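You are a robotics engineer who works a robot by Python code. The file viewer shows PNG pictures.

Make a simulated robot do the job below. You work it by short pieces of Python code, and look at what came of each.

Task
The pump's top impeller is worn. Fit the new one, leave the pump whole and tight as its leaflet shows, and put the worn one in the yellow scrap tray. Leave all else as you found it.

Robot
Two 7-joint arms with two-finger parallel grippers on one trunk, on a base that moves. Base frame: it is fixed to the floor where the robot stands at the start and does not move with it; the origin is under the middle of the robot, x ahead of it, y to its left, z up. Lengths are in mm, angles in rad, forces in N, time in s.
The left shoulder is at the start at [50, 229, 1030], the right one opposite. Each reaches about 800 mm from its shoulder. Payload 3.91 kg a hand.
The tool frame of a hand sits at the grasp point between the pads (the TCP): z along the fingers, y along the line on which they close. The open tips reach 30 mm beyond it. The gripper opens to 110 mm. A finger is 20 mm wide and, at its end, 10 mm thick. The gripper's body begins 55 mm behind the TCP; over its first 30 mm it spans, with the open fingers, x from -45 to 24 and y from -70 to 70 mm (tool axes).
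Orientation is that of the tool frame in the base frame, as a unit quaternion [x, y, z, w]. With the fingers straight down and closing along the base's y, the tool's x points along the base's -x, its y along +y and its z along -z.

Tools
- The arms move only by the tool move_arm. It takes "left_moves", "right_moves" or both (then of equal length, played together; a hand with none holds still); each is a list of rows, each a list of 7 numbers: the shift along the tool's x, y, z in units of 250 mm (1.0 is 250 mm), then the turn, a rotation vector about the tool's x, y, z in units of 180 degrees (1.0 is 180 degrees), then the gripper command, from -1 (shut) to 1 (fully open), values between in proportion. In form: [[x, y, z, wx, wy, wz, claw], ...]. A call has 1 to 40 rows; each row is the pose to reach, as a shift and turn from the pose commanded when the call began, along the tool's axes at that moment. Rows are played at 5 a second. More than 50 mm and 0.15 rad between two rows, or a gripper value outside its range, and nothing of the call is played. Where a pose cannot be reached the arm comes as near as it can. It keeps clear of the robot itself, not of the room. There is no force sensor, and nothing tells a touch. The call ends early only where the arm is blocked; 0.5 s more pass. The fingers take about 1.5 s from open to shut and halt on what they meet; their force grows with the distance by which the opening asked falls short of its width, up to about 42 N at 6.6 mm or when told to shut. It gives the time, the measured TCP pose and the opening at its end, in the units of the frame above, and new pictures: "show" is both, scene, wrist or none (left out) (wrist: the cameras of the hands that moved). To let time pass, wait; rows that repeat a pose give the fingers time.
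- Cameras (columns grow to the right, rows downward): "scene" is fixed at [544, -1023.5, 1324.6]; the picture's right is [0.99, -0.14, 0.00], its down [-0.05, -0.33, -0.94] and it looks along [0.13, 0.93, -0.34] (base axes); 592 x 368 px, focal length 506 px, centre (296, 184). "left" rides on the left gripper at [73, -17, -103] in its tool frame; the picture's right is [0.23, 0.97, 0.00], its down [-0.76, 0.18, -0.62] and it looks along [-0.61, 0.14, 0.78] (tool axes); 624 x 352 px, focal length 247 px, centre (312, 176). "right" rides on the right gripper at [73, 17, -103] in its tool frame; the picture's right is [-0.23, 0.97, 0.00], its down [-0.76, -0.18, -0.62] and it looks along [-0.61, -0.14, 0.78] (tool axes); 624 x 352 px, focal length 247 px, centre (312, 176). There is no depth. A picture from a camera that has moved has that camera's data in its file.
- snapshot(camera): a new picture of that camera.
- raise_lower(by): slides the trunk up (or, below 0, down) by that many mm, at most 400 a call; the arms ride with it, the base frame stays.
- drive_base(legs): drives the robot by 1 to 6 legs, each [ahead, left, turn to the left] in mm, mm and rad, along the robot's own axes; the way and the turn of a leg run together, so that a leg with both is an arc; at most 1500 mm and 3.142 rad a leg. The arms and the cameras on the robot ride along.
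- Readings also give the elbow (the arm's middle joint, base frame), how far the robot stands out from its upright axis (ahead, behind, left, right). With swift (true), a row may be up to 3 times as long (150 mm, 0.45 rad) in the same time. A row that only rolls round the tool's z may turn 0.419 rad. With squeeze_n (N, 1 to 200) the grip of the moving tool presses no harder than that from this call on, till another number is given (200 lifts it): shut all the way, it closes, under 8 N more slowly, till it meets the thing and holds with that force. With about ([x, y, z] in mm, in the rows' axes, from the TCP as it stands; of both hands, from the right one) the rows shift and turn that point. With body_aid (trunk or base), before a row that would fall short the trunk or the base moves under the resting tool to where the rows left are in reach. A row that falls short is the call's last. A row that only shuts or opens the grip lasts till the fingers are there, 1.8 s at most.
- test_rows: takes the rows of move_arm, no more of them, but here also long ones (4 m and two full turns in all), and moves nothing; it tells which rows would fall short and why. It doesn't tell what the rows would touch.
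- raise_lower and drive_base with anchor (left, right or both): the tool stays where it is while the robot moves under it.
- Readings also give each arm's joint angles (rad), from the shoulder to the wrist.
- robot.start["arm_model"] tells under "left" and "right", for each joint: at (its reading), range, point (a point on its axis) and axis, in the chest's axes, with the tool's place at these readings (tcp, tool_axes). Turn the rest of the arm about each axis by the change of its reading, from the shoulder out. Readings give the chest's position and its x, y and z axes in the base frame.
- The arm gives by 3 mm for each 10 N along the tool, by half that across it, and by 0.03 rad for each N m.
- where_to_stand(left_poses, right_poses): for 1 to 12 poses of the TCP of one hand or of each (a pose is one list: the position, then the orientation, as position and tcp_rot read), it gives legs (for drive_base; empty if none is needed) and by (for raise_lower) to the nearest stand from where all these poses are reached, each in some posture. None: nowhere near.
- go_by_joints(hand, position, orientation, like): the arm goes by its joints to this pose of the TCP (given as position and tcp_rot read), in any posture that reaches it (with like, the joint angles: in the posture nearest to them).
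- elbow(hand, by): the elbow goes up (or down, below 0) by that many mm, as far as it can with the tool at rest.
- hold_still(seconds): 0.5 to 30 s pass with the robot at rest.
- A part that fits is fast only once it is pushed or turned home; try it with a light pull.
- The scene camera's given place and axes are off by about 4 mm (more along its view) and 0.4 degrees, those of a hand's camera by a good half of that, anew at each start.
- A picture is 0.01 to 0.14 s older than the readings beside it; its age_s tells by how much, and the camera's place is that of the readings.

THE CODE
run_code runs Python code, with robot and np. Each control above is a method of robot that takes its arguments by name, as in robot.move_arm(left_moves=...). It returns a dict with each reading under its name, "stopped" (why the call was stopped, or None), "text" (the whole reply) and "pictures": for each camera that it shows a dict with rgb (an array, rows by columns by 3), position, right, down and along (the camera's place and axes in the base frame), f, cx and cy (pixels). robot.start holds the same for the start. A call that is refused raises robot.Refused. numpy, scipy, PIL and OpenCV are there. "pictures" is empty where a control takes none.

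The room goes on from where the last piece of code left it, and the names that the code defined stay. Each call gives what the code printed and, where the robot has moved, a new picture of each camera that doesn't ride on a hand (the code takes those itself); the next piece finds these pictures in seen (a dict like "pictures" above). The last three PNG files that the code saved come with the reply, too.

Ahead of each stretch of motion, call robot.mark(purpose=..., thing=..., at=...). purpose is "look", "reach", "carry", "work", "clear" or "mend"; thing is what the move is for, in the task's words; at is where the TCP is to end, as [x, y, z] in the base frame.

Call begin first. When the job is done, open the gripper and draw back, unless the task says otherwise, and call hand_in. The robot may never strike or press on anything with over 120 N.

Request:
begin()

```text
The code runs in /workdir/runs/start0.
clock: 0.0
left_position: [265.4, 114.1, 1128.3]
left_tcp_rot: [0.0, 1.0, 0.001, 0.0]
left_grip_width: 110.0
left_joint angles: [2.117, 0.564, -1.115, 1.939, -0.792, 2.011, -1.47]
left_elbow: [278.9, 379.7, 1177.5]
right_position: [330.7, -120.8, 1178.1]
right_tcp_rot: [0.0, 1.0, -0.001, 0.0]
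right_grip_width: 110.0
right_joint angles: [2.365, 0.545, -1.454, 1.606, -0.808, 2.011, -1.857]
right_elbow: [243.9, -370.4, 1225.0]
trunk travel left (down, up): [-250.0, 253.0]
robot x, y, heading: [-1.1, 0.5, -0.002]
stands out: [376.0, 295.0, 447.0, 436.0]
chest position: [-0.8, -0.5, 1030.9]
chest axes: [[1.0, 0.0, 0.0], [0.0, 1.0, 0.0], [0.0, 0.0, 1.0]]
at 0 s; pictures: scene
```

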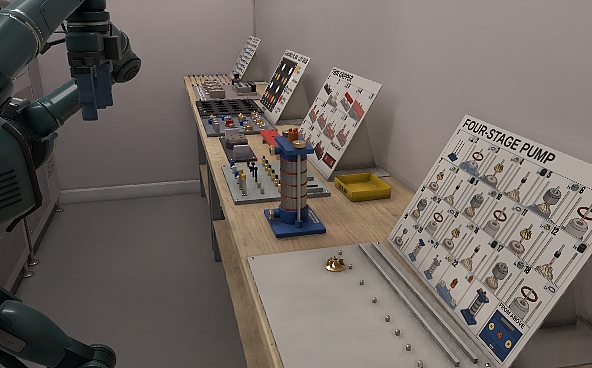

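```python
from PIL import Image
import json
print(robot.start.keys())
print(robot.start['arm_model'])
def save(p,name,scale=2):
    im=Image.fromarray(p['rgb']); im=im.resize((im.width*scale,im.height*scale),Image.LANCZOS); im.save(name)
P={}
for c in ['scene','left','right']:
    r=robot.snapshot(camera=c)
    p=r['pictures'][c]; P[c]=p
    print(c,{k:v for k,v in p.items() if k!='rgb'})
    save(p,c+'.png',3 if c=='scene' else 2)
```

```text
dict_keys(['stopped', 'text', 'clock', 'left_position', 'left_tcp_rot', 'left_grip_width', 'left_joint angles', 'left_elbow', 'right_position', 'right_tcp_rot', 'right_grip_width', 'right_joint angles', 'right_elbow', 'trunk travel left (down, up)', 'robot x, y, heading', 'stands out', 'chest position', 'chest axes', 'pictures', 'arm_model'])
{'left': {'at': [2.11691, 0.56392, -1.11474, 1.93924, -0.79308, 2.00992, -1.46974], 'range': [[-1.15192, 2.96706], [-0.40143, 2.56563], [-2.56563, 2.56563], [0.03491, 2.51327], [-2.86234, 2.86234], [-2.00713, 2.00713], [-3.00197, 3.00197]], 'point': [[50.0, 164.6, 0.0], [50.0, 229.0, 0.0], [117.2, 278.7, 40.8], [277.5, 379.5, 148.6], [283.6, 297.6, 202.1], [265.0, 113.9, 288.9], [265.0, 113.9, 233.9]], 'axis': [[0.0, -1.0, 0.0], [-0.5194, 0.0, 0.8545], [-0.7222, -0.5345, -0.439], [0.6675, -0.3722, -0.6449], [0.091, 0.9004, -0.4254], [0.9949, -0.1006, -0.0001], [0.0001, 0.0003, 1.0]], 'slides': [False, False, False, False, False, False, False], 'tcp': [265.0, 113.9, 98.9], 'tool_axes': [[-1.0, -0.0003, 0.0001], [-0.0003, 1.0, -0.0003], [-0.0001, -0.0003, -1.0]]}, 'right': {'at': [2.3644, 0.54367, -1.45421, 1.6064, -0.80739, 2.00992, -1.8572], 'range': [[-1.15192, 2.96706], [-0.40143, 2.56563], [-2.56563, 2.56563], [0.03491, 2.51327], [-2.86234, 2.86234], [-2.00713, 2.00713], [-3.00197, 3.00197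]], 'point': [[50.0, -164.6, 0.0], [50.0, -229.0, 0.0], [105.8, -277.1, 56.7], [241.6, -372.4, 198.1], [278.4, -298.8, 251.5], [330.6, -121.8, 338.3], [330.6, -121.7, 283.3]], 'axis': [[0.0, -1.0, 0.0], [0.7128, 0.0, -0.7013], [0.6002, -0.5173, 0.61], [-0.7502, -0.0995, 0.6537], [0.2559, 0.8678, 0.4259], [-0.9592, 0.2829, 0.0], [0.0002, 0.0007, -1.0]], 'slides': [False, False, False, False, False, False, False], 'tcp': [330.6, -121.6, 148.3], 'tool_axes': [[-1.0, 0.0004, -0.0002], [0.0004, 1.0, 0.0007], [0.0002, 0.0007, -1.0]]}}
scene {'position': array([  544. , -1023.5,  1324.6]), 'right': array([ 0.9905, -0.1377,  0.    ]), 'down': array([-0.0464, -0.3341, -0.9414]), 'along': array([ 0.1296,  0.9324, -0.3373]), 'f': 505.5, 'cx': 296.0, 'cy': 184.0, 'age_s': 0.028}
left {'position': array([ 191.4,   97. , 1232. ]), 'right': array([-0.2255,  0.9743,  0.0015]), 'down': array([0.7622, 0.1755, 0.6231]), 'along': array([ 0.6068,  0.1417, -0.7822]), 'f': 247.4, 'cx': 312.0, 'cy': 176.0, 'age_s': 0.025}
right {'position': array([ 257. , -104.6, 1282.5]), 'right': array([2.278e-01, 9.738e-01, 5.000e-04]), 'down': array([ 0.761 , -0.1783,  0.6237]), 'along': array([ 0.6074, -0.1416, -0.7817]), 'f': 247.4, 'cx': 312.0, 'cy': 176.0, 'age_s': 0.051}
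at 0 s; pictures: scene.png, left.png, right.png
```

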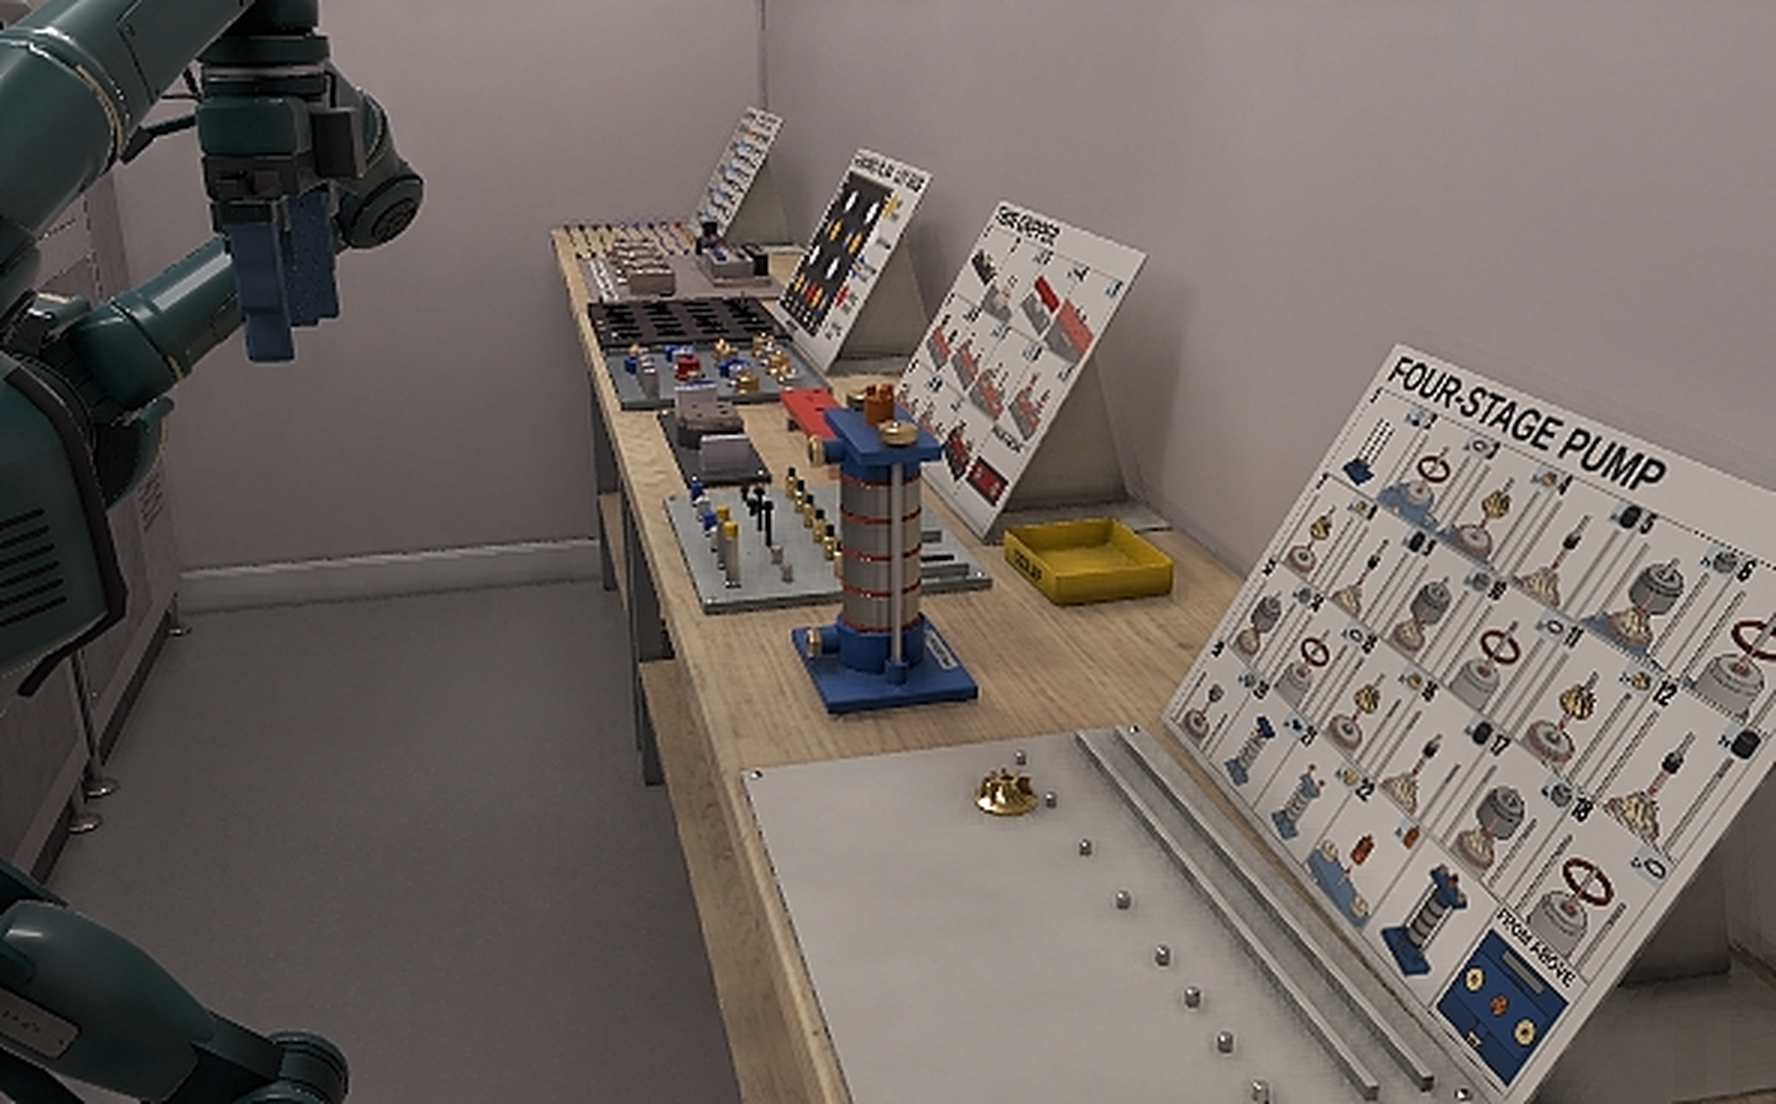

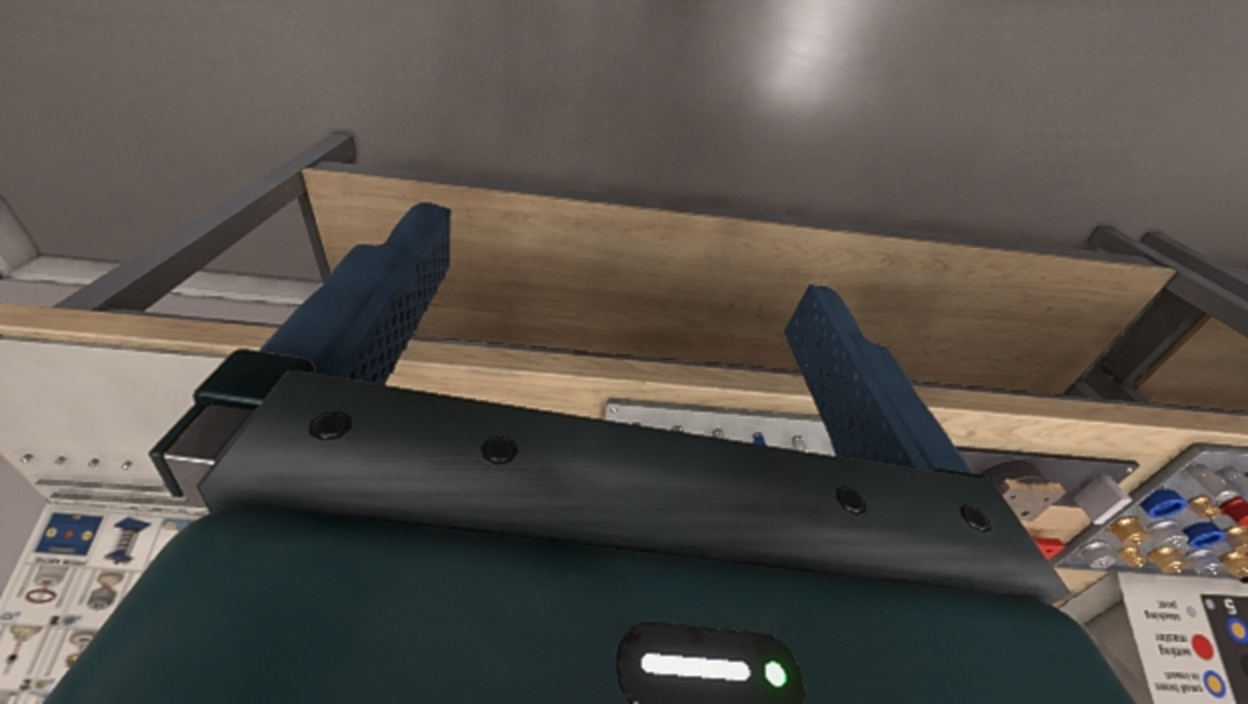

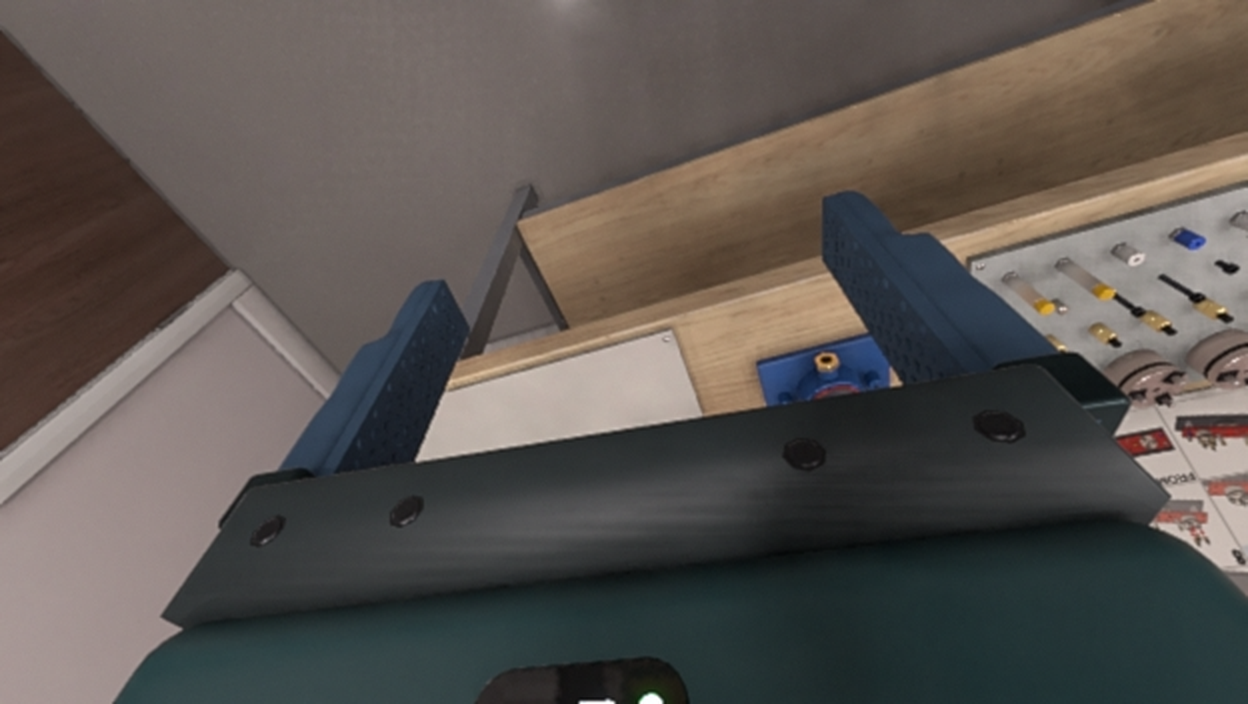

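```python
import cv2
def avg(cam,n=6):
    ps=[robot.snapshot(camera=cam)['pictures'][cam] for i in range(n)]
    p=dict(ps[-1]); p['rgb']=np.clip(np.mean([q['rgb'].astype(float) for q in ps],axis=0)+.5,0,255).astype(np.uint8)
    return p
def crop(p,box,name,scale=6,gain=1.0):
    x0,y0,x1,y1=box
    a=np.clip(p['rgb'][y0:y1,x0:x1].astype(float)*gain,0,255).astype(np.uint8)
    im=Image.fromarray(a).resize(((x1-x0)*scale,(y1-y0)*scale),Image.BICUBIC); im.save(name)
S0=avg('scene',8)
crop(S0,(380,105,592,368),'a.png',6,1.3)
crop(S0,(240,115,400,285),'b.png',8,1.3)
```

```text
at 0 s; pictures: a.png, b.png
```

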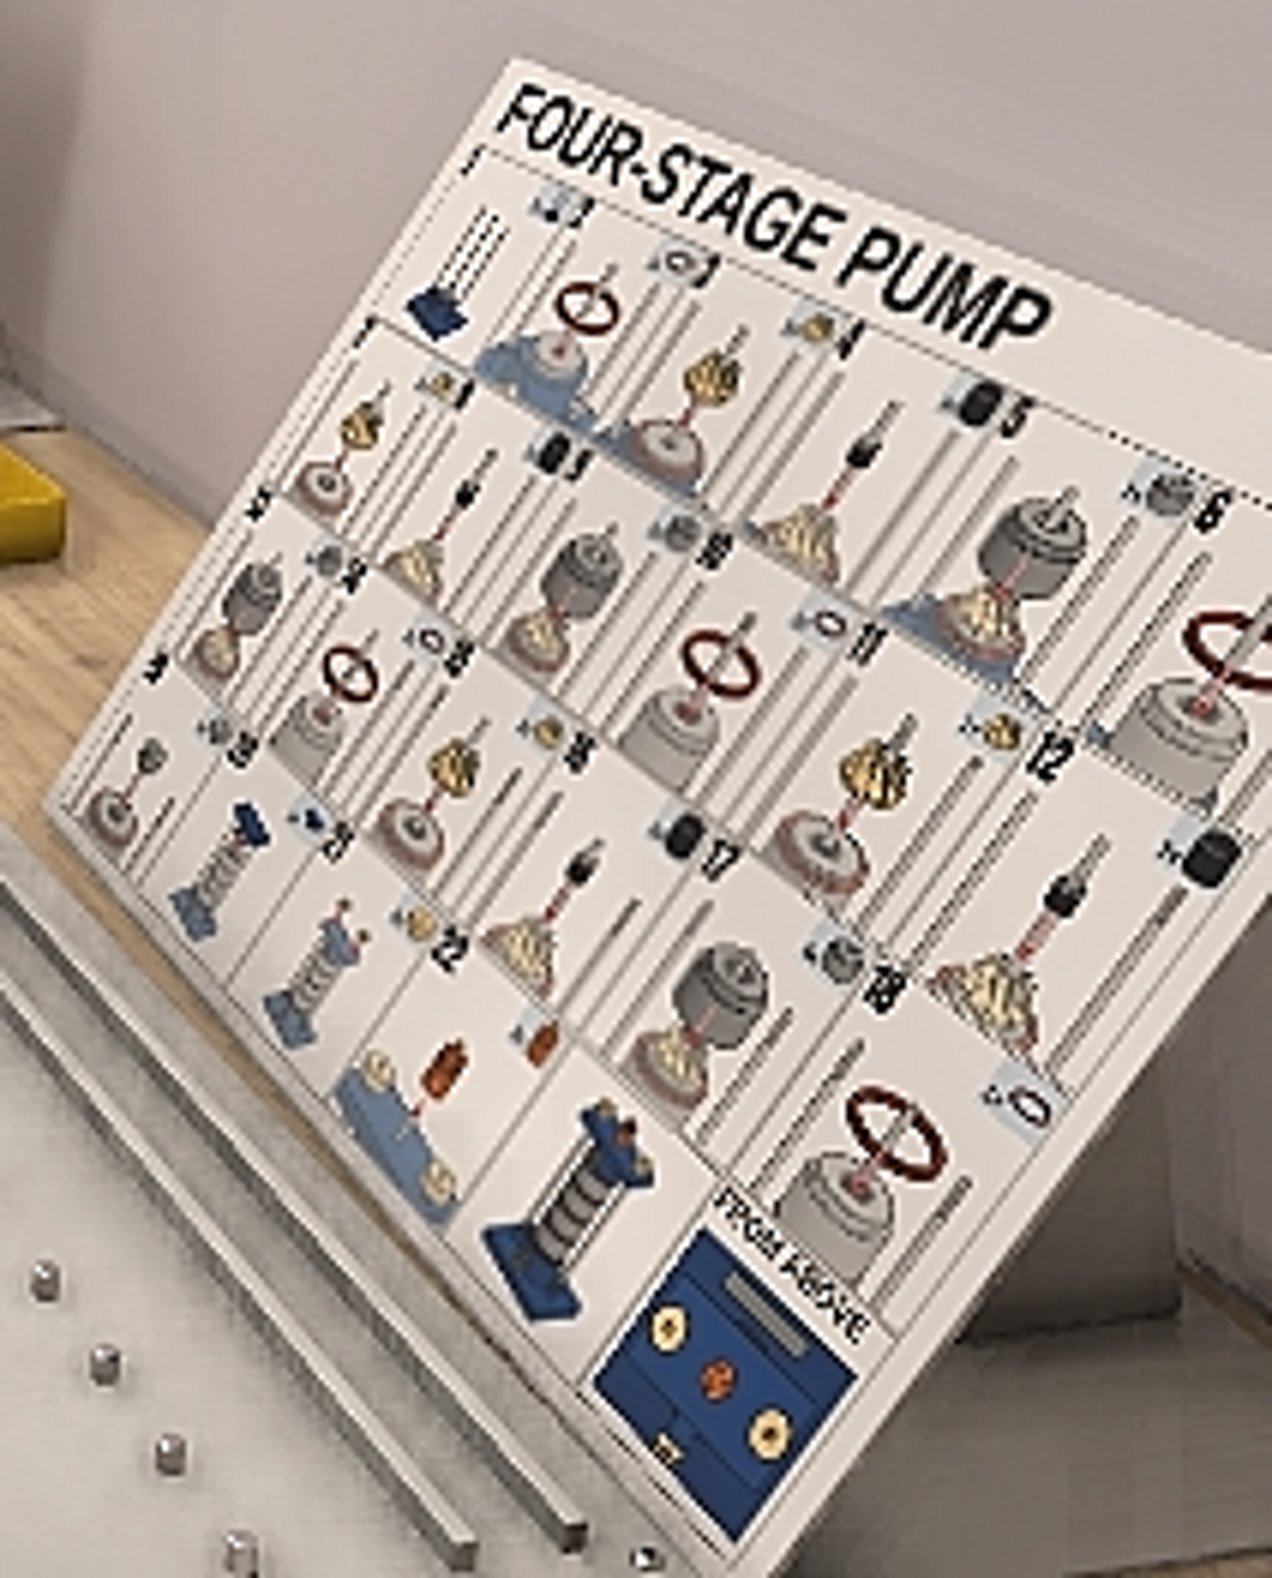

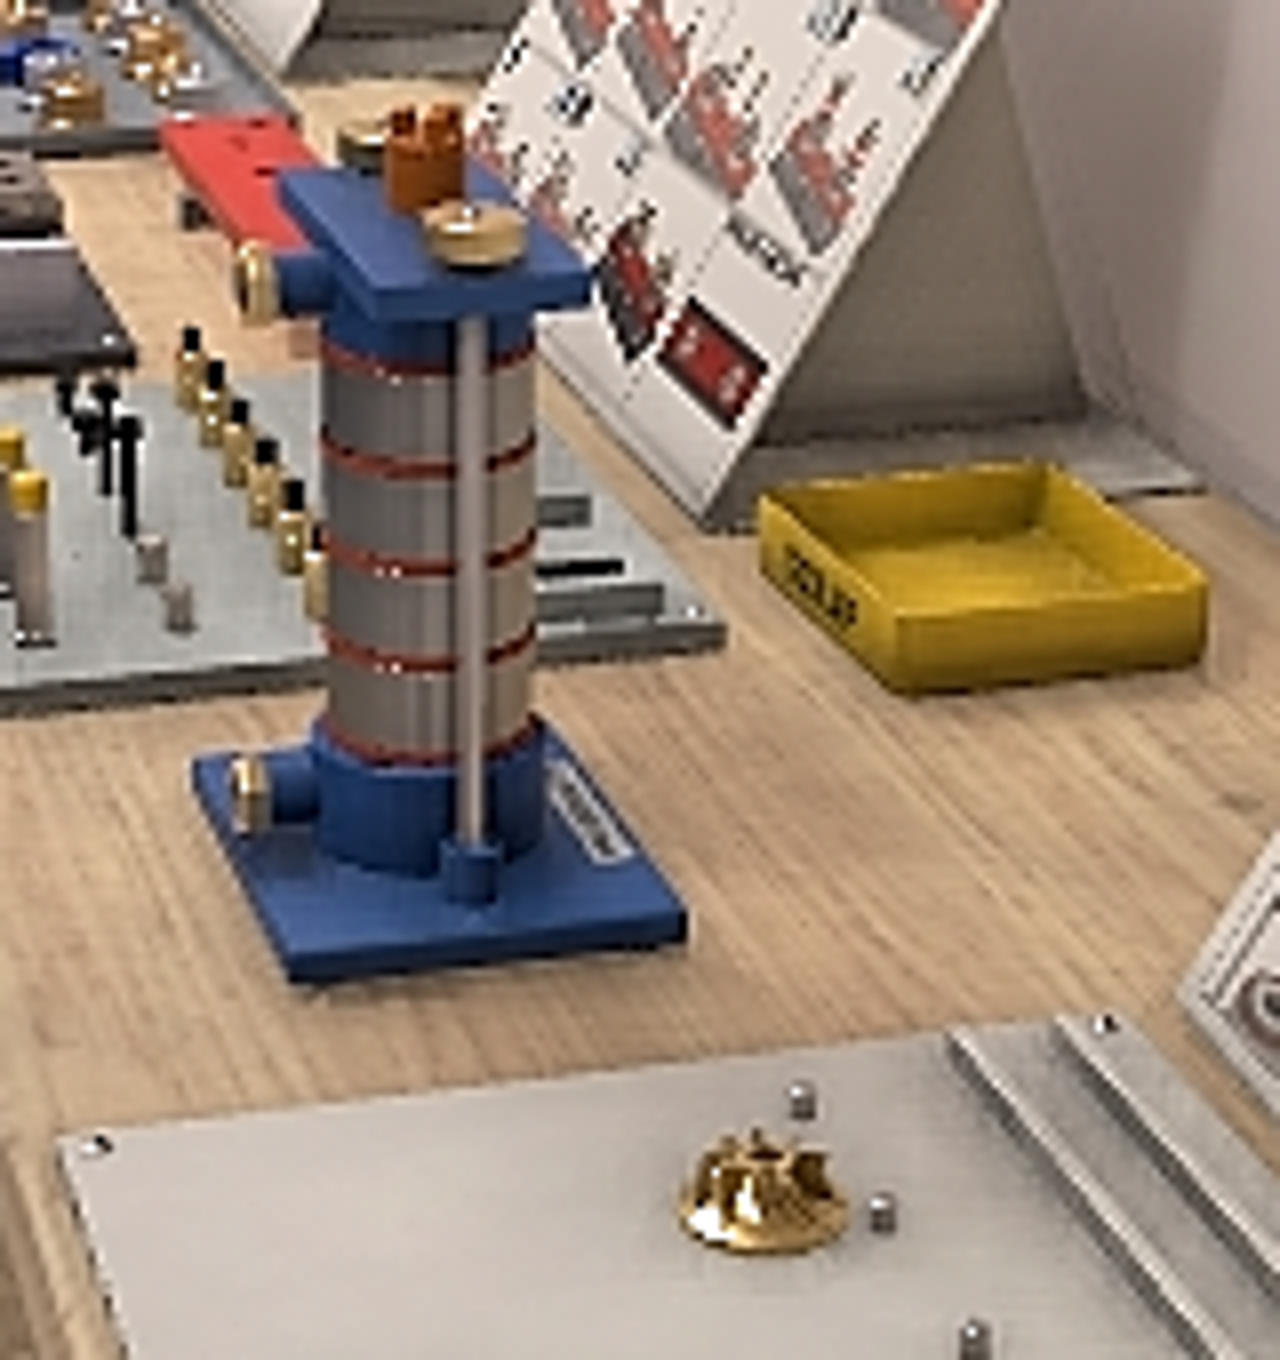

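```python
def ray(p,u,v):
    d=p['along']+p['right']*(u-p['cx'])/p['f']+p['down']*(v-p['cy'])/p['f']
    return np.array(p['position'],float),d/np.linalg.norm(d)
def proj(p,X):
    d=np.asarray(X,float)-p['position']
    z=d@p['along']
    return np.stack([p['cx']+p['f']*(d@p['right'])/z,p['cy']+p['f']*(d@p['down'])/z],-1)
def tri(obs):
    A=np.zeros((3,3));b=np.zeros(3)
    for p,u,v in obs:
        o,d=ray(p,u,v);M=np.eye(3)-np.outer(d,d);A+=M;b+=M@o
    X=np.linalg.solve(A,b)
    return X,[np.round(proj(p,X)-[u,v],2) for p,u,v in obs]
def onz(p,u,v,z):
    o,d=ray(p,u,v);return o+d*(z-o[2])/d[2]
np.set_printoptions(precision=2,suppress=True,linewidth=150)
R0=avg('right',5);L0=avg('left',5)
crop(R0,(310,115,624,215),'a.png',5)
src=np.float32([[465.7,114.5],[592+14,114.5+(606-465.7)*0.395],[505,371],[387.5,239.5]])
# leaflet rectification by visible cell corners
src=np.float32([[380+480/6,105+146/6],[380+1200/6,105+478/6],[380+578/6,105+1390/6],[380+62/6,105+803/6]])-.5
dst=np.float32([[50,150],[50+5*250,150],[50+5*250,150+4*250],[50,150+4*250]])
H=cv2.getPerspectiveTransform(src,dst)
im=cv2.warpPerspective(np.clip(S0['rgb']*1.35,0,255).astype(np.uint8),H,(1600,1200),flags=cv2.INTER_CUBIC)
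Image.fromarray(im).save('b.png')
print(tri([(S0,240+97/8,115+1143/8),(R0,333.5,169.5)]))
print(tri([(S0,240+58/8,115+1138/8),(R0,336.3,165.3)]))
```

```text
(array([ 581.73, -133.05,  853.43]), [array([ 0.53, -0.49]), array([-0.27, -0.61])])
(array([ 572.78, -125.42,  851.74]), [array([ 0.68, -0.62]), array([-0.35, -0.77])])
at 0 s; pictures: a.png, b.png
```

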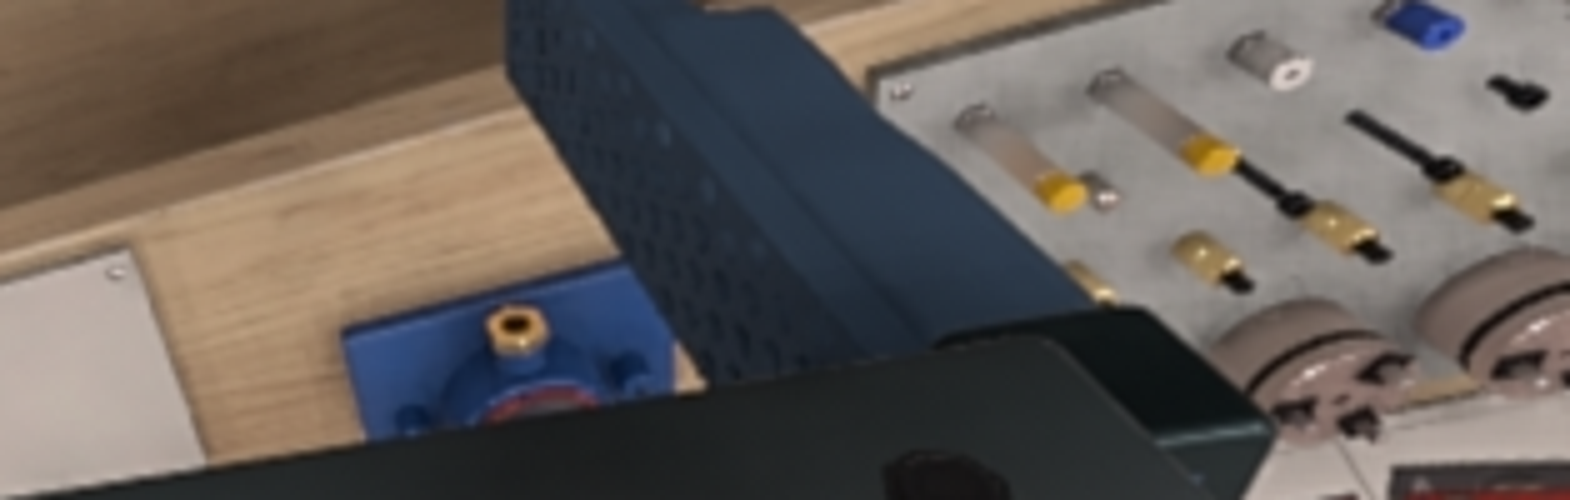

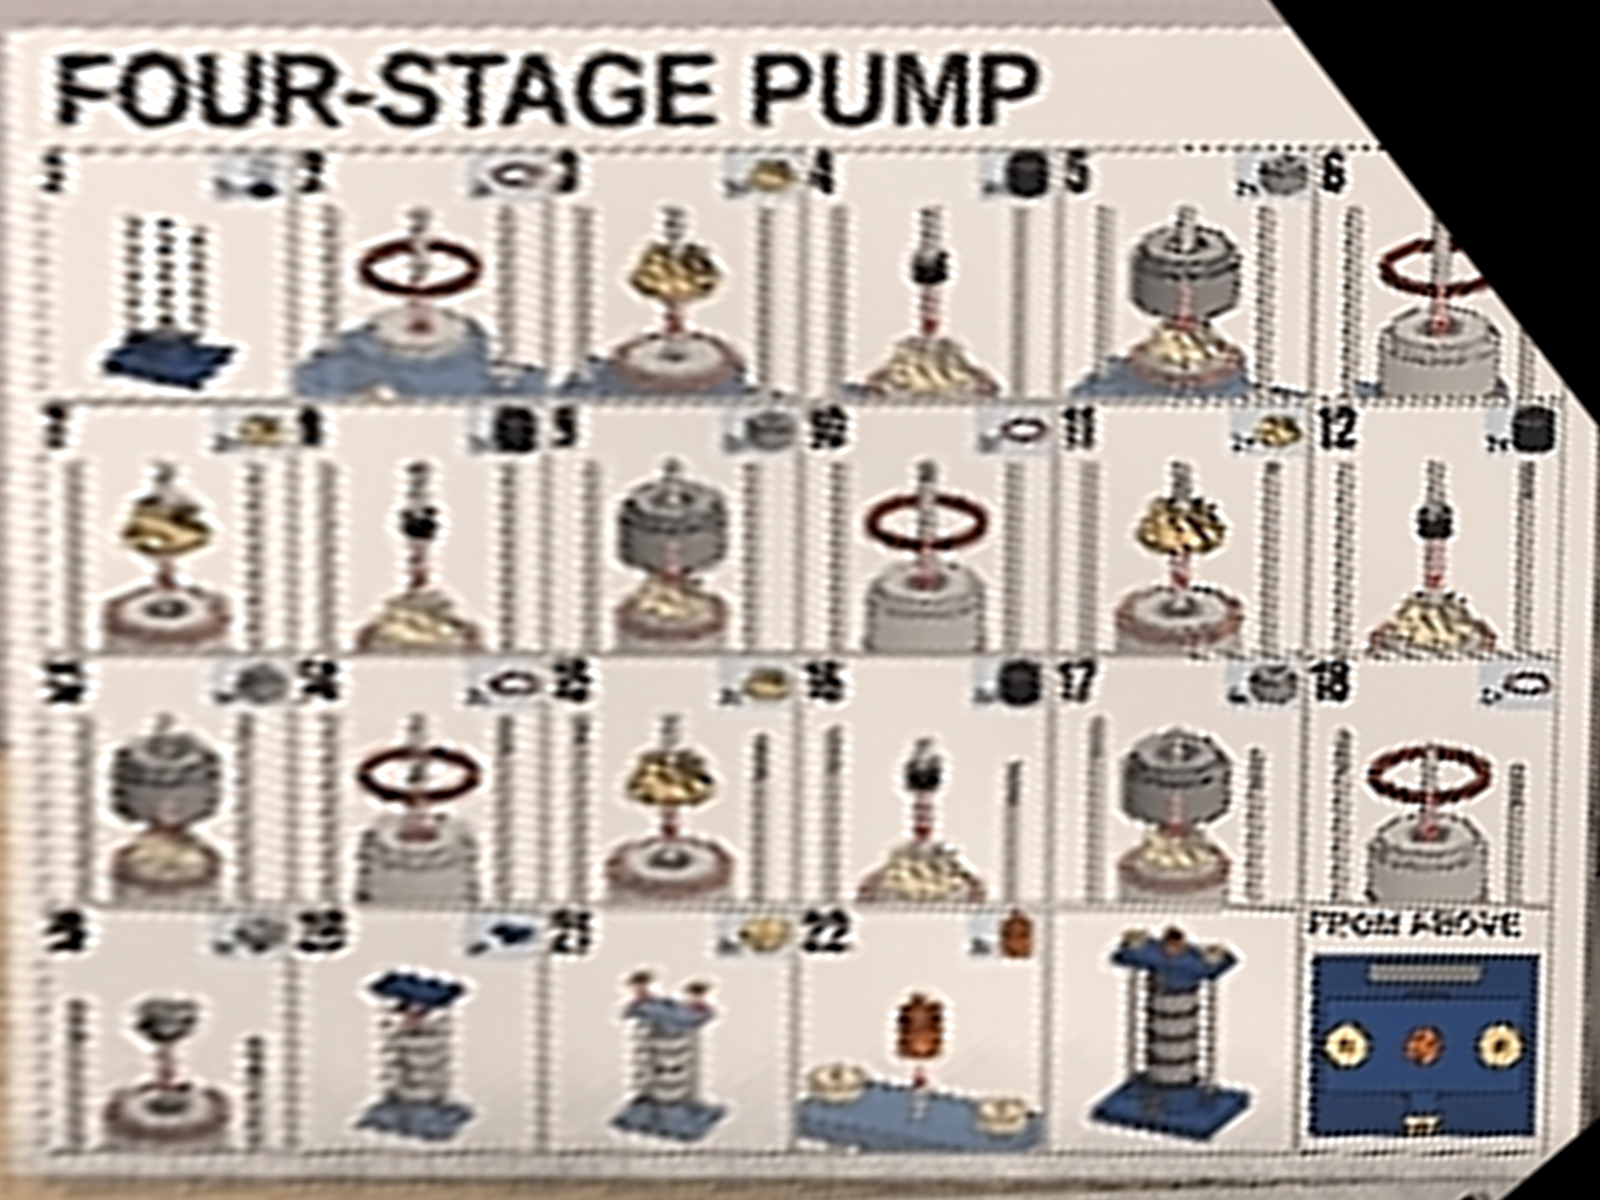

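```python
def sb(x,y): return (240+x/8,115+y/8)
print('base corner',tri([(S0,*sb(284,960)),(R0,310+344/5,115+336/5)]))
print('port',tri([(S0,*sb(238,795)),(R0,310+516/5,115+324/5)]))
print('other plate corner',tri([(S0,704/3,603/3),(R0,310+874/5,115+80/5)]))
for z in [853,856,859]:
    print(z,[onz(S0,*sb(*q),z) for q in [(284,960),(686,915),(194,760),(470,895)]])
print('tray',[onz(S0,*sb(*q),844) for q in [(897,692),(1205,662),(762,570)]])
print('imp',[onz(S0,*sb(*q),853) for q in [(681,1215),(850,1215),(765,1253)]])
print('pegs',[onz(S0,u/3,v/3,852) for u,v in [(1021,763),(1051,806),(1085,853),(1123,906),(1163,962),(1192,1004),(1225,1050),(1260,1100)]])
print('plate',[onz(S0,u/3,v/3,852) for u,v in [(742,772),(850,1100),(1140,726),(1078,735),(1372,1098),(1427,1090)]])
print('leaflet',[onz(S0,u/3,v/3,846) for u,v in [(1163,720),(1512,1103)]])
```

```text
base corner (array([637.47, -40.23, 856.1 ]), [array([ 0.59, -0.68]), array([-0.35, -0.8 ])])
port (array([631.19,  28.83, 874.96]), [array([ 0.38, -0.48]), array([-0.28, -0.61])])
other plate corner (array([554.56, 166.24, 857.19]), [array([ 0.21, -0.25]), array([-0.18, -0.39])])
853 [array([636.46, -36.97, 853.  ]), array([749.42, -23.61, 853.  ]), array([623.47, 106.06, 853.  ]), array([692.16,  -2.27, 853.  ])]
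856 [array([635.87, -43.24, 856.  ]), array([748.11, -29.97, 856.  ]), array([622.97,  98.88, 856.  ]), array([691.22,  -8.77, 856.  ])]
859 [array([635.28, -49.52, 859.  ]), array([746.81, -36.33, 859.  ]), array([622.46,  91.69, 859.  ]), array([690.28, -15.26, 859.  ])]
tray [array([853.19, 153.08, 844.  ]), array([959.5 , 165.11, 844.  ]), array([834.34, 271.58, 844.  ])]
imp [array([ 715.76, -189.26,  853.  ]), array([ 755.47, -194.78,  853.  ]), array([ 731.7 , -209.66,  853.  ])]
pegs [array([ 755.95, -141.61,  852.  ]), array([ 761.97, -200.81,  852.  ]), array([ 768.56, -258.72,  852.  ]), array([ 774.98, -316.73,  852.  ]), array([ 780.91, -371.  ,  852.  ]), array([ 784.42, -407.62,  852.  ]), array([ 788.53, -444.43,  852.  ]), array([ 792.2 , -480.86,  852.  ])]
plate [array([ 571.44, -128.72,  852.  ]), array([ 605.4 , -454.89,  852.  ]), array([850.57, -98.94, 852.  ]), array([ 804.04, -106.57,  852.  ]), array([ 843.82, -486.66,  852.  ]), array([ 871.51, -484.96,  852.  ])]
leaflet [array([873.56, -80.13, 846.  ]), array([ 910.56, -492.06,  846.  ])]
at 0 s; pictures: none, as the robot has not moved
```

```python
import time
from scipy.spatial.transform import Rotation as Rot
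def onvert(p,u,v,xy):
    o,d=ray(p,u,v); t=((np.array(xy)-o[:2])@d[:2])/(d[:2]@d[:2]); return o+d*t
ax=(686,35)
for n,q in dict(coup_top=(425,115),coup_bot=(425,200),coupL=(386,170),coupR=(464,170),gL1=(322,345),gR1=(537,345),g2=(324,440),g3=(326,535),g4=(327,632),g5=(328,728)).items():
    print(n,onvert(S0,*sb(*q),ax))
rod=(691,-11)
for n,q in dict(ntop=(472,218),nL=(422,228),nR=(528,228),nbot=(475,255),rodL=(458,500),rodR=(486,500),rodtop=(472,208)).items():
    print(n,onvert(S0,*sb(*q),rod))
for z in [1030,1035,1040,1045]:
    print(z,[onz(S0,*sb(*q),z) for q in [(376,292),(590,272),(280,176)]])
print(robot.start['text'])
```

```text
coup_top [ 684.87   35.15 1067.31]
coup_bot [ 684.83   35.16 1043.66]
coupL [ 674.34   36.43 1052.09]
coupR [ 695.32   33.67 1052.06]
gL1 [ 656.55   38.12 1002.8 ]
gR1 [ 715.2    30.26 1002.72]
g2 [656.81  38.1  975.29]
g3 [657.08  38.08 947.32]
g4 [657.07  38.08 918.28]
g5 [657.06  38.08 889.04]
ntop [ 691.05  -11.01 1050.62]
nL [ 678.11   -9.3  1047.95]
nR [ 705.5   -13.32 1048.01]
nbot [ 691.85  -11.12 1040.63]
rodL [687.5  -10.5  972.79]
rodR [694.92 -11.58 972.8 ]
rodtop [ 691.05  -11.01 1053.32]
1030 [array([ 666.35,   -5.58, 1030.  ]), array([ 725.44,    5.74, 1030.  ]), array([ 653.42,  119.63, 1030.  ])]
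1035 [array([ 664.27,  -22.85, 1035.  ]), array([ 722.36,  -11.73, 1035.  ]), array([ 651.56,  100.23, 1035.  ])]
1040 [array([ 662.2 ,  -40.13, 1040.  ]), array([ 719.28,  -29.2 , 1040.  ]), array([ 649.7 ,   80.83, 1040.  ])]
1045 [array([ 660.12,  -57.41, 1045.  ]), array([ 716.2 ,  -46.67, 1045.  ]), array([ 647.84,   61.43, 1045.  ])]
clock: 0.0
left_position: [265.4, 114.1, 1128.3]
left_tcp_rot: [0.0, 1.0, 0.001, 0.0]
left_grip_width: 110.0
left_joint angles: [2.117, 0.564, -1.115, 1.939, -0.792, 2.011, -1.47]
left_elbow: [278.9, 379.7, 1177.5]
right_position: [330.7, -120.8, 1178.1]
right_tcp_rot: [0.0, 1.0, -0.001, 0.0]
right_grip_width: 110.0
right_joint angles: [2.365, 0.545, -1.454, 1.606, -0.808, 2.011, -1.857]
right_elbow: [243.9, -370.4, 1225.0]
trunk travel left (down, up): [-250.0, 253.0]
robot x, y, heading: [-1.1, 0.5, -0.002]
stands out: [376.0, 295.0, 447.0, 436.0]
chest position: [-0.8, -0.5, 1030.9]
chest axes: [[1.0, 0.0, 0.0], [0.0, 1.0, 0.0], [0.0, 0.0, 1.0]]
at 0 s; pictures: none, as the robot has not moved
```

```python
print('shelf corner',tri([(L0,305/2,168/2),(R0,518/2,222/2)]))
print('leg foot',onz(L0,345/2,133/2,0),onz(R0,525/2,186/2,0),onz(L0,1100/2,228/2,0))
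AM=robot.start['arm_model']
def fk(h,q,full=False):
    m=AM[h];T=np.eye(4);pts=[];axs=[]
    for i in range(7):
        a=np.array(m['axis'][i]);a=a/np.linalg.norm(a);p=np.array(m['point'][i])
        pts.append(T[:3,:3]@p+T[:3,3]);axs.append(T[:3,:3]@a)
        R=Rot.from_rotvec(a*(q[i]-m['at'][i])).as_matrix();E=np.eye(4);E[:3,:3]=R;E[:3,3]=p-R@p;T=T@E
    pos=T[:3,:3]@np.array(m['tcp'])+T[:3,3];R=T[:3,:3]@np.array(m['tool_axes']).T
    return (pos,R,pts,axs) if full else (pos,R)
def Rdown(yaw,tilt=0):
    # fingers down; yaw 0: closing along base y, camera on the robot's side. tilt>0: fingers lean away from camera side
    return Rot.from_euler('z',yaw).as_matrix()@Rot.from_euler('y',-tilt).as_matrix()@np.diag([-1.,1,-1])
def quat(R): return Rot.from_matrix(R).as_quat()
def ik(h,pos,R,q0,it=100):
    q=np.array(q0,float);rg=np.array(AM[h]['range'])
    for k in range(it):
        p,Rc,pts,axs=fk(h,q,True)
        e=np.r_[(pos-p)/300,Rot.from_matrix(R@Rc.T).as_rotvec()]
        if np.linalg.norm(e)<1e-4:break
        J=np.array([np.r_[np.cross(a,p-o)/300,a] for a,o in zip(axs,pts)]).T
        dq=J.T@np.linalg.solve(J@J.T+1e-3*np.eye(6),e)
        dq*=min(1,.2/np.abs(dq).max())
        q=np.clip(q+dq,rg[:,0],rg[:,1])
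    return q,np.linalg.norm(e)
B=0.108
for d,e,zc in [(200,0,1200),(200,30,1200),(200,30,1150),(220,50,1180)]:
    ch=np.array([d,e,zc]);print(ch)
    for h,n,pos,yaw,tilt in [('right','pump',(686,35,1130),B,0),('right','pump',(686,35,1010),B+1.57,0),('right','pump',(686,35,1010),B-1.57,0),('right','nutfar',(680,81,1070),B,0),('right','plate',(640,-350,880),B,0),('right','imp',(736,-192,880),B,0),('left','pump',(686,35,1010),B-1.57,0),('left','pump',(686,35,1010),B+1.57,0),('left','tray',(875,215,880),0,0.4)]:
        q,er=ik(h,np.array(pos)-ch,Rdown(yaw,tilt),AM[h]['at']);print('  ',h,n,round(yaw,2),q,round(er,4))
print(robot.where_to_stand(right_poses=[[686,35,1130,*quat(Rdown(B))],[686,35,1010,*quat(Rdown(B+1.57))],[680,81,1070,*quat(Rdown(B))],[736,-192,880,*quat(Rdown(B+1.57))]],left_poses=[[686,35,1010,*quat(Rdown(B-1.57))],[880,215,880,*quat(Rdown(0,.3))]])['text'])
```

```text
shelf corner (array([ 646.52, -436.09,  250.65]), [array([0.19, 0.49]), array([-0.24, -0.37])])
leg foot [ 652.86 -467.73    0.  ] [ 653.66 -462.57    0.  ] [ 452.89 1457.98    0.  ]
[ 200    0 1200]
   right pump 0.11 [ 1.92  0.06 -1.69  1.22 -1.21  1.6  -2.11] 0.0
   right pump 1.68 [ 1.57  0.09 -1.57  1.3  -1.57  1.57 -3.  ] 0.6098
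   right pump -1.46 [ 1.88  0.02 -2.02  1.3  -1.13  1.25 -0.54] 0.0
   right nutfar 0.11 [ 1.83 -0.07 -1.75  1.15 -1.25  1.5  -2.07] 0.0
   right plate 0.11 [ 1.51  1.11 -1.91  1.72 -1.66  1.19 -2.62] 0.0001
   right imp 0.11 [ 1.48  0.56 -1.85  1.33 -1.57  1.23 -2.47] 0.0
   left pump -1.46 [ 1.57  0.31 -1.57  1.48 -1.57  1.57 -3.  ] 0.4275
   left pump 1.68 [ 1.69  0.3  -1.74  1.48 -1.44  1.45 -0.3 ] 0.0
   left tray 0 [ 1.28  0.4  -1.49  0.87 -1.97  1.02 -2.59] 0.0
[ 200   30 1200]
   right pump 0.11 [ 1.92  0.16 -1.69  1.3  -1.23  1.61 -2.12] 0.0
   right pump 1.68 [ 1.57  0.19 -1.57  1.39 -1.57  1.57 -3.  ] 0.618
   right pump -1.46 [ 1.89  0.11 -2.02  1.39 -1.16  1.24 -0.55] 0.0001
   right nutfar 0.11 [ 1.83  0.03 -1.75  1.26 -1.27  1.5  -2.06] 0.0
   right plate 0.11 [ 1.51  1.16 -1.91  1.68 -1.64  1.18 -2.71] 0.0
   right imp 0.11 [ 1.48  0.62 -1.85  1.34 -1.57  1.23 -2.52] 0.0
   left pump -1.46 [ 1.57  0.22 -1.57  1.41 -1.57  1.57 -3.  ] 0.4071
   left pump 1.68 [ 1.7   0.21 -1.75  1.41 -1.42  1.44 -0.28] 0.0
   left tray 0 [ 1.29  0.34 -1.51  0.86 -1.98  1.03 -2.53] 0.0
[ 200   30 1150]
   right pump 0.11 [ 1.99  0.13 -1.64  1.22 -1.18  1.7  -2.15] 0.0
   right pump 1.68 [ 1.6   0.18 -1.45  1.37 -1.57  1.7  -3.  ] 0.621
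   right pump -1.46 [ 1.98  0.12 -1.99  1.37 -1.09  1.32 -0.58] 0.0
   right nutfar 0.11 [ 1.91  0.02 -1.7   1.21 -1.21  1.58 -2.09] 0.0001
   right plate 0.11 [ 1.6   1.2  -1.86  1.73 -1.6   1.31 -2.71] 0.0
   right imp 0.11 [ 1.56  0.66 -1.82  1.4  -1.53  1.32 -2.51] 0.0
   left pump -1.46 [ 1.59  0.21 -1.44  1.4  -1.57  1.71 -3.  ] 0.4099
   left pump 1.68 [ 1.79  0.21 -1.72  1.4  -1.34  1.51 -0.3 ] 0.0
   left tray 0 [ 1.36  0.39 -1.49  0.95 -1.96  1.13 -2.51] 0.0
[ 220   50 1180]
   right pump 0.11 [ 1.96  0.24 -1.66  1.42 -1.2   1.63 -2.07] 0.0001
   right pump 1.68 [ 1.57  0.27 -1.51  1.53 -1.57  1.63 -3.  ] 0.5622
   right pump -1.46 [ 1.96  0.2  -2.02  1.53 -1.16  1.25 -0.51] 0.0001
   right nutfar 0.11 [ 1.88  0.12 -1.73  1.4  -1.25  1.51 -2.  ] 0.0
   right plate 0.11 [ 1.56  1.26 -1.9   1.75 -1.64  1.23 -2.75] 0.0
   right imp 0.11 [ 1.52  0.73 -1.85  1.47 -1.58  1.26 -2.5 ] 0.0
   left pump -1.46 [ 1.58  0.18 -1.51  1.45 -1.57  1.63 -3.  ] 0.3299
   left pump 1.68 [ 1.76  0.17 -1.76  1.45 -1.37  1.44 -0.21] 0.0
   left tray 0 [ 1.32  0.39 -1.53  1.04 -2.01  1.1  -2.4 ] 0.0
legs: [[300.0, -75.0, 0.0]]
by: 100.0
at 0 s; pictures: scene
```

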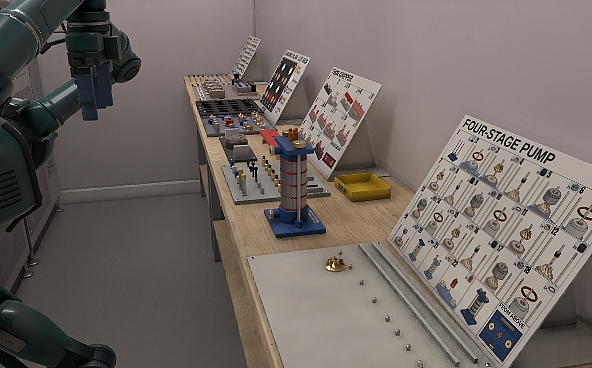

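```python
ST={}
def upd(r):
    ST.update({k:v for k,v in r.items() if k not in('pictures',)}); return r
def pose(h): return np.array(ST[h+'_position'],float),Rot.from_quat(ST[h+'_tcp_rot']).as_matrix()
def yawof(R): 
    y=R[:,1]; return np.arctan2(-y[0],y[1])
def rep(h='right'):
    p,R=pose(h);print(h,'pos',p,'yaw %.3f'%yawof(R),'z',np.round(R[:,2],4).tolist(),'w',ST[h+'_grip_width'],'q',np.array(ST[h+'_joint angles']),'chest',ST['chest position'],'t',ST['clock'],'stop',ST['stopped'])
robot.mark(purpose='reach',thing="pump's coupling",at=[560,-101,1328])
upd(robot.raise_lower(by=150))
r=upd(robot.drive_base(legs=[[230,20,0]]))
print(r['text'])
R1=avg('right',3);L1=avg('left',3)
save(R1,'a.png');save(L1,'b.png')
```

```text
clock: 4.5
left_position: [497.7, 134.7, 1278.5]
left_tcp_rot: [-0.001, 1.0, 0.001, 0.0]
left_grip_width: 110.0
left_joint angles: [2.114, 0.564, -1.114, 1.941, -0.794, 2.011, -1.468]
left_elbow: [509.3, 401.0, 1329.3]
right_position: [563.7, -100.7, 1328.1]
right_tcp_rot: [-0.001, 1.0, -0.001, 0.0]
right_grip_width: 110.0
right_joint angles: [2.363, 0.545, -1.454, 1.609, -0.808, 2.009, -1.855]
right_elbow: [475.8, -353.5, 1374.3]
trunk travel left (down, up): [-400.0, 103.0]
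robot x, y, heading: [231.5, 21.3, 0.003]
stands out: [376.0, 295.0, 447.0, 436.0]
chest position: [233.2, 21.0, 1180.2]
chest axes: [[1.0, 0.0014, -0.0004], [-0.0014, 1.0, -0.0001], [0.0004, 0.0001, 1.0]]
at 4 s; pictures: scene, a.png, b.png
```

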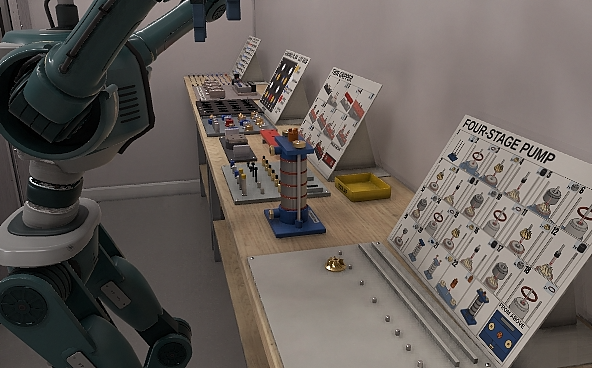

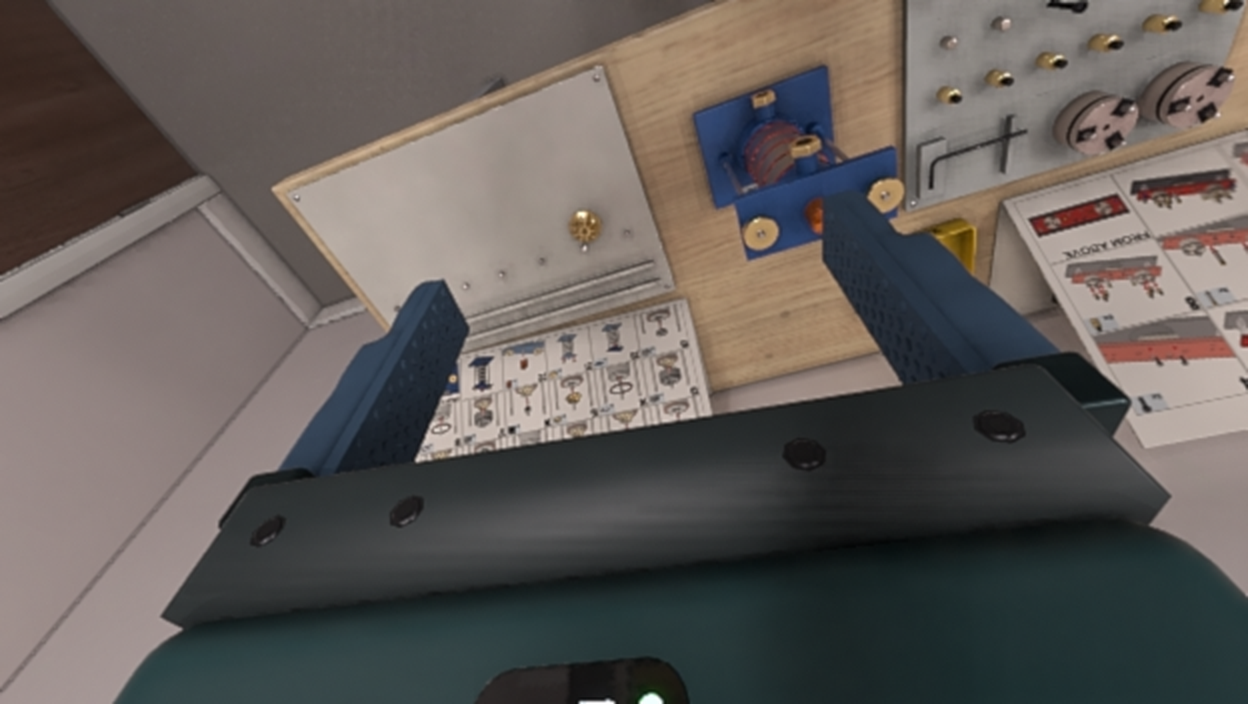

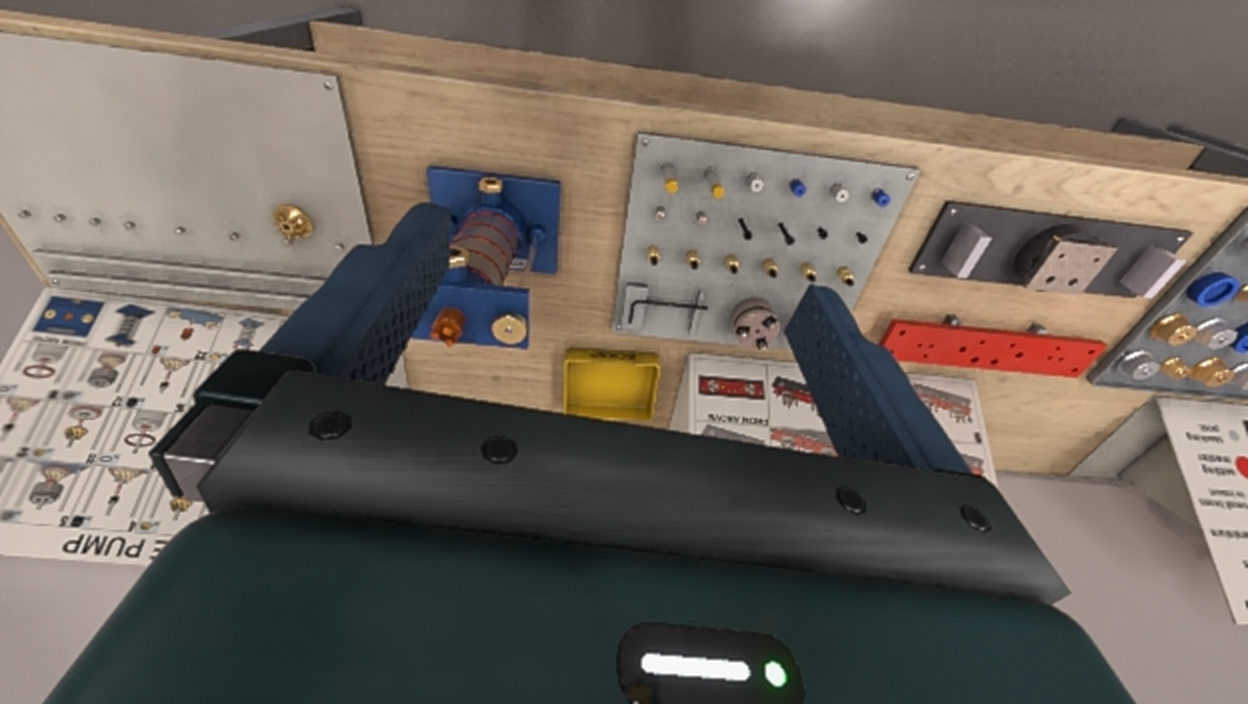

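```python
def cropg(p,box,name,scale=8,gain=1.2,step=10,pts=None):
    from PIL import ImageDraw
    x0,y0,x1,y1=box
    a=np.clip(p['rgb'][y0:y1,x0:x1].astype(float)*gain,0,255).astype(np.uint8)
    im=Image.fromarray(a).resize(((x1-x0)*scale,(y1-y0)*scale),Image.BICUBIC);d=ImageDraw.Draw(im)
    for x in range(-(-x0//step)*step,x1,step): d.line([((x-x0)*scale,0),((x-x0)*scale,8)],fill=(255,255,0)); d.text(((x-x0)*scale+2,8),str(x),fill=(255,255,0))
    for y in range(-(-y0//step)*step,y1,step): d.line([(0,(y-y0)*scale),(8,(y-y0)*scale)],fill=(255,255,0)); d.text((10,(y-y0)*scale-4),str(y),fill=(255,255,0))
    if pts is not None:
        for u,v in np.reshape(pts,(-1,2)):
            X,Y=(u-x0)*scale,(v-y0)*scale; d.ellipse([X-1,Y-1,X+1,Y+1],fill=(0,255,0))
    if name: im.save(name)
    return im
cropg(R1,(280,20,470,150),'a.png',8)
cropg(L1,(130,30,340,215),'b.png',7)
```

```text
at 4 s; pictures: a.png, b.png
```

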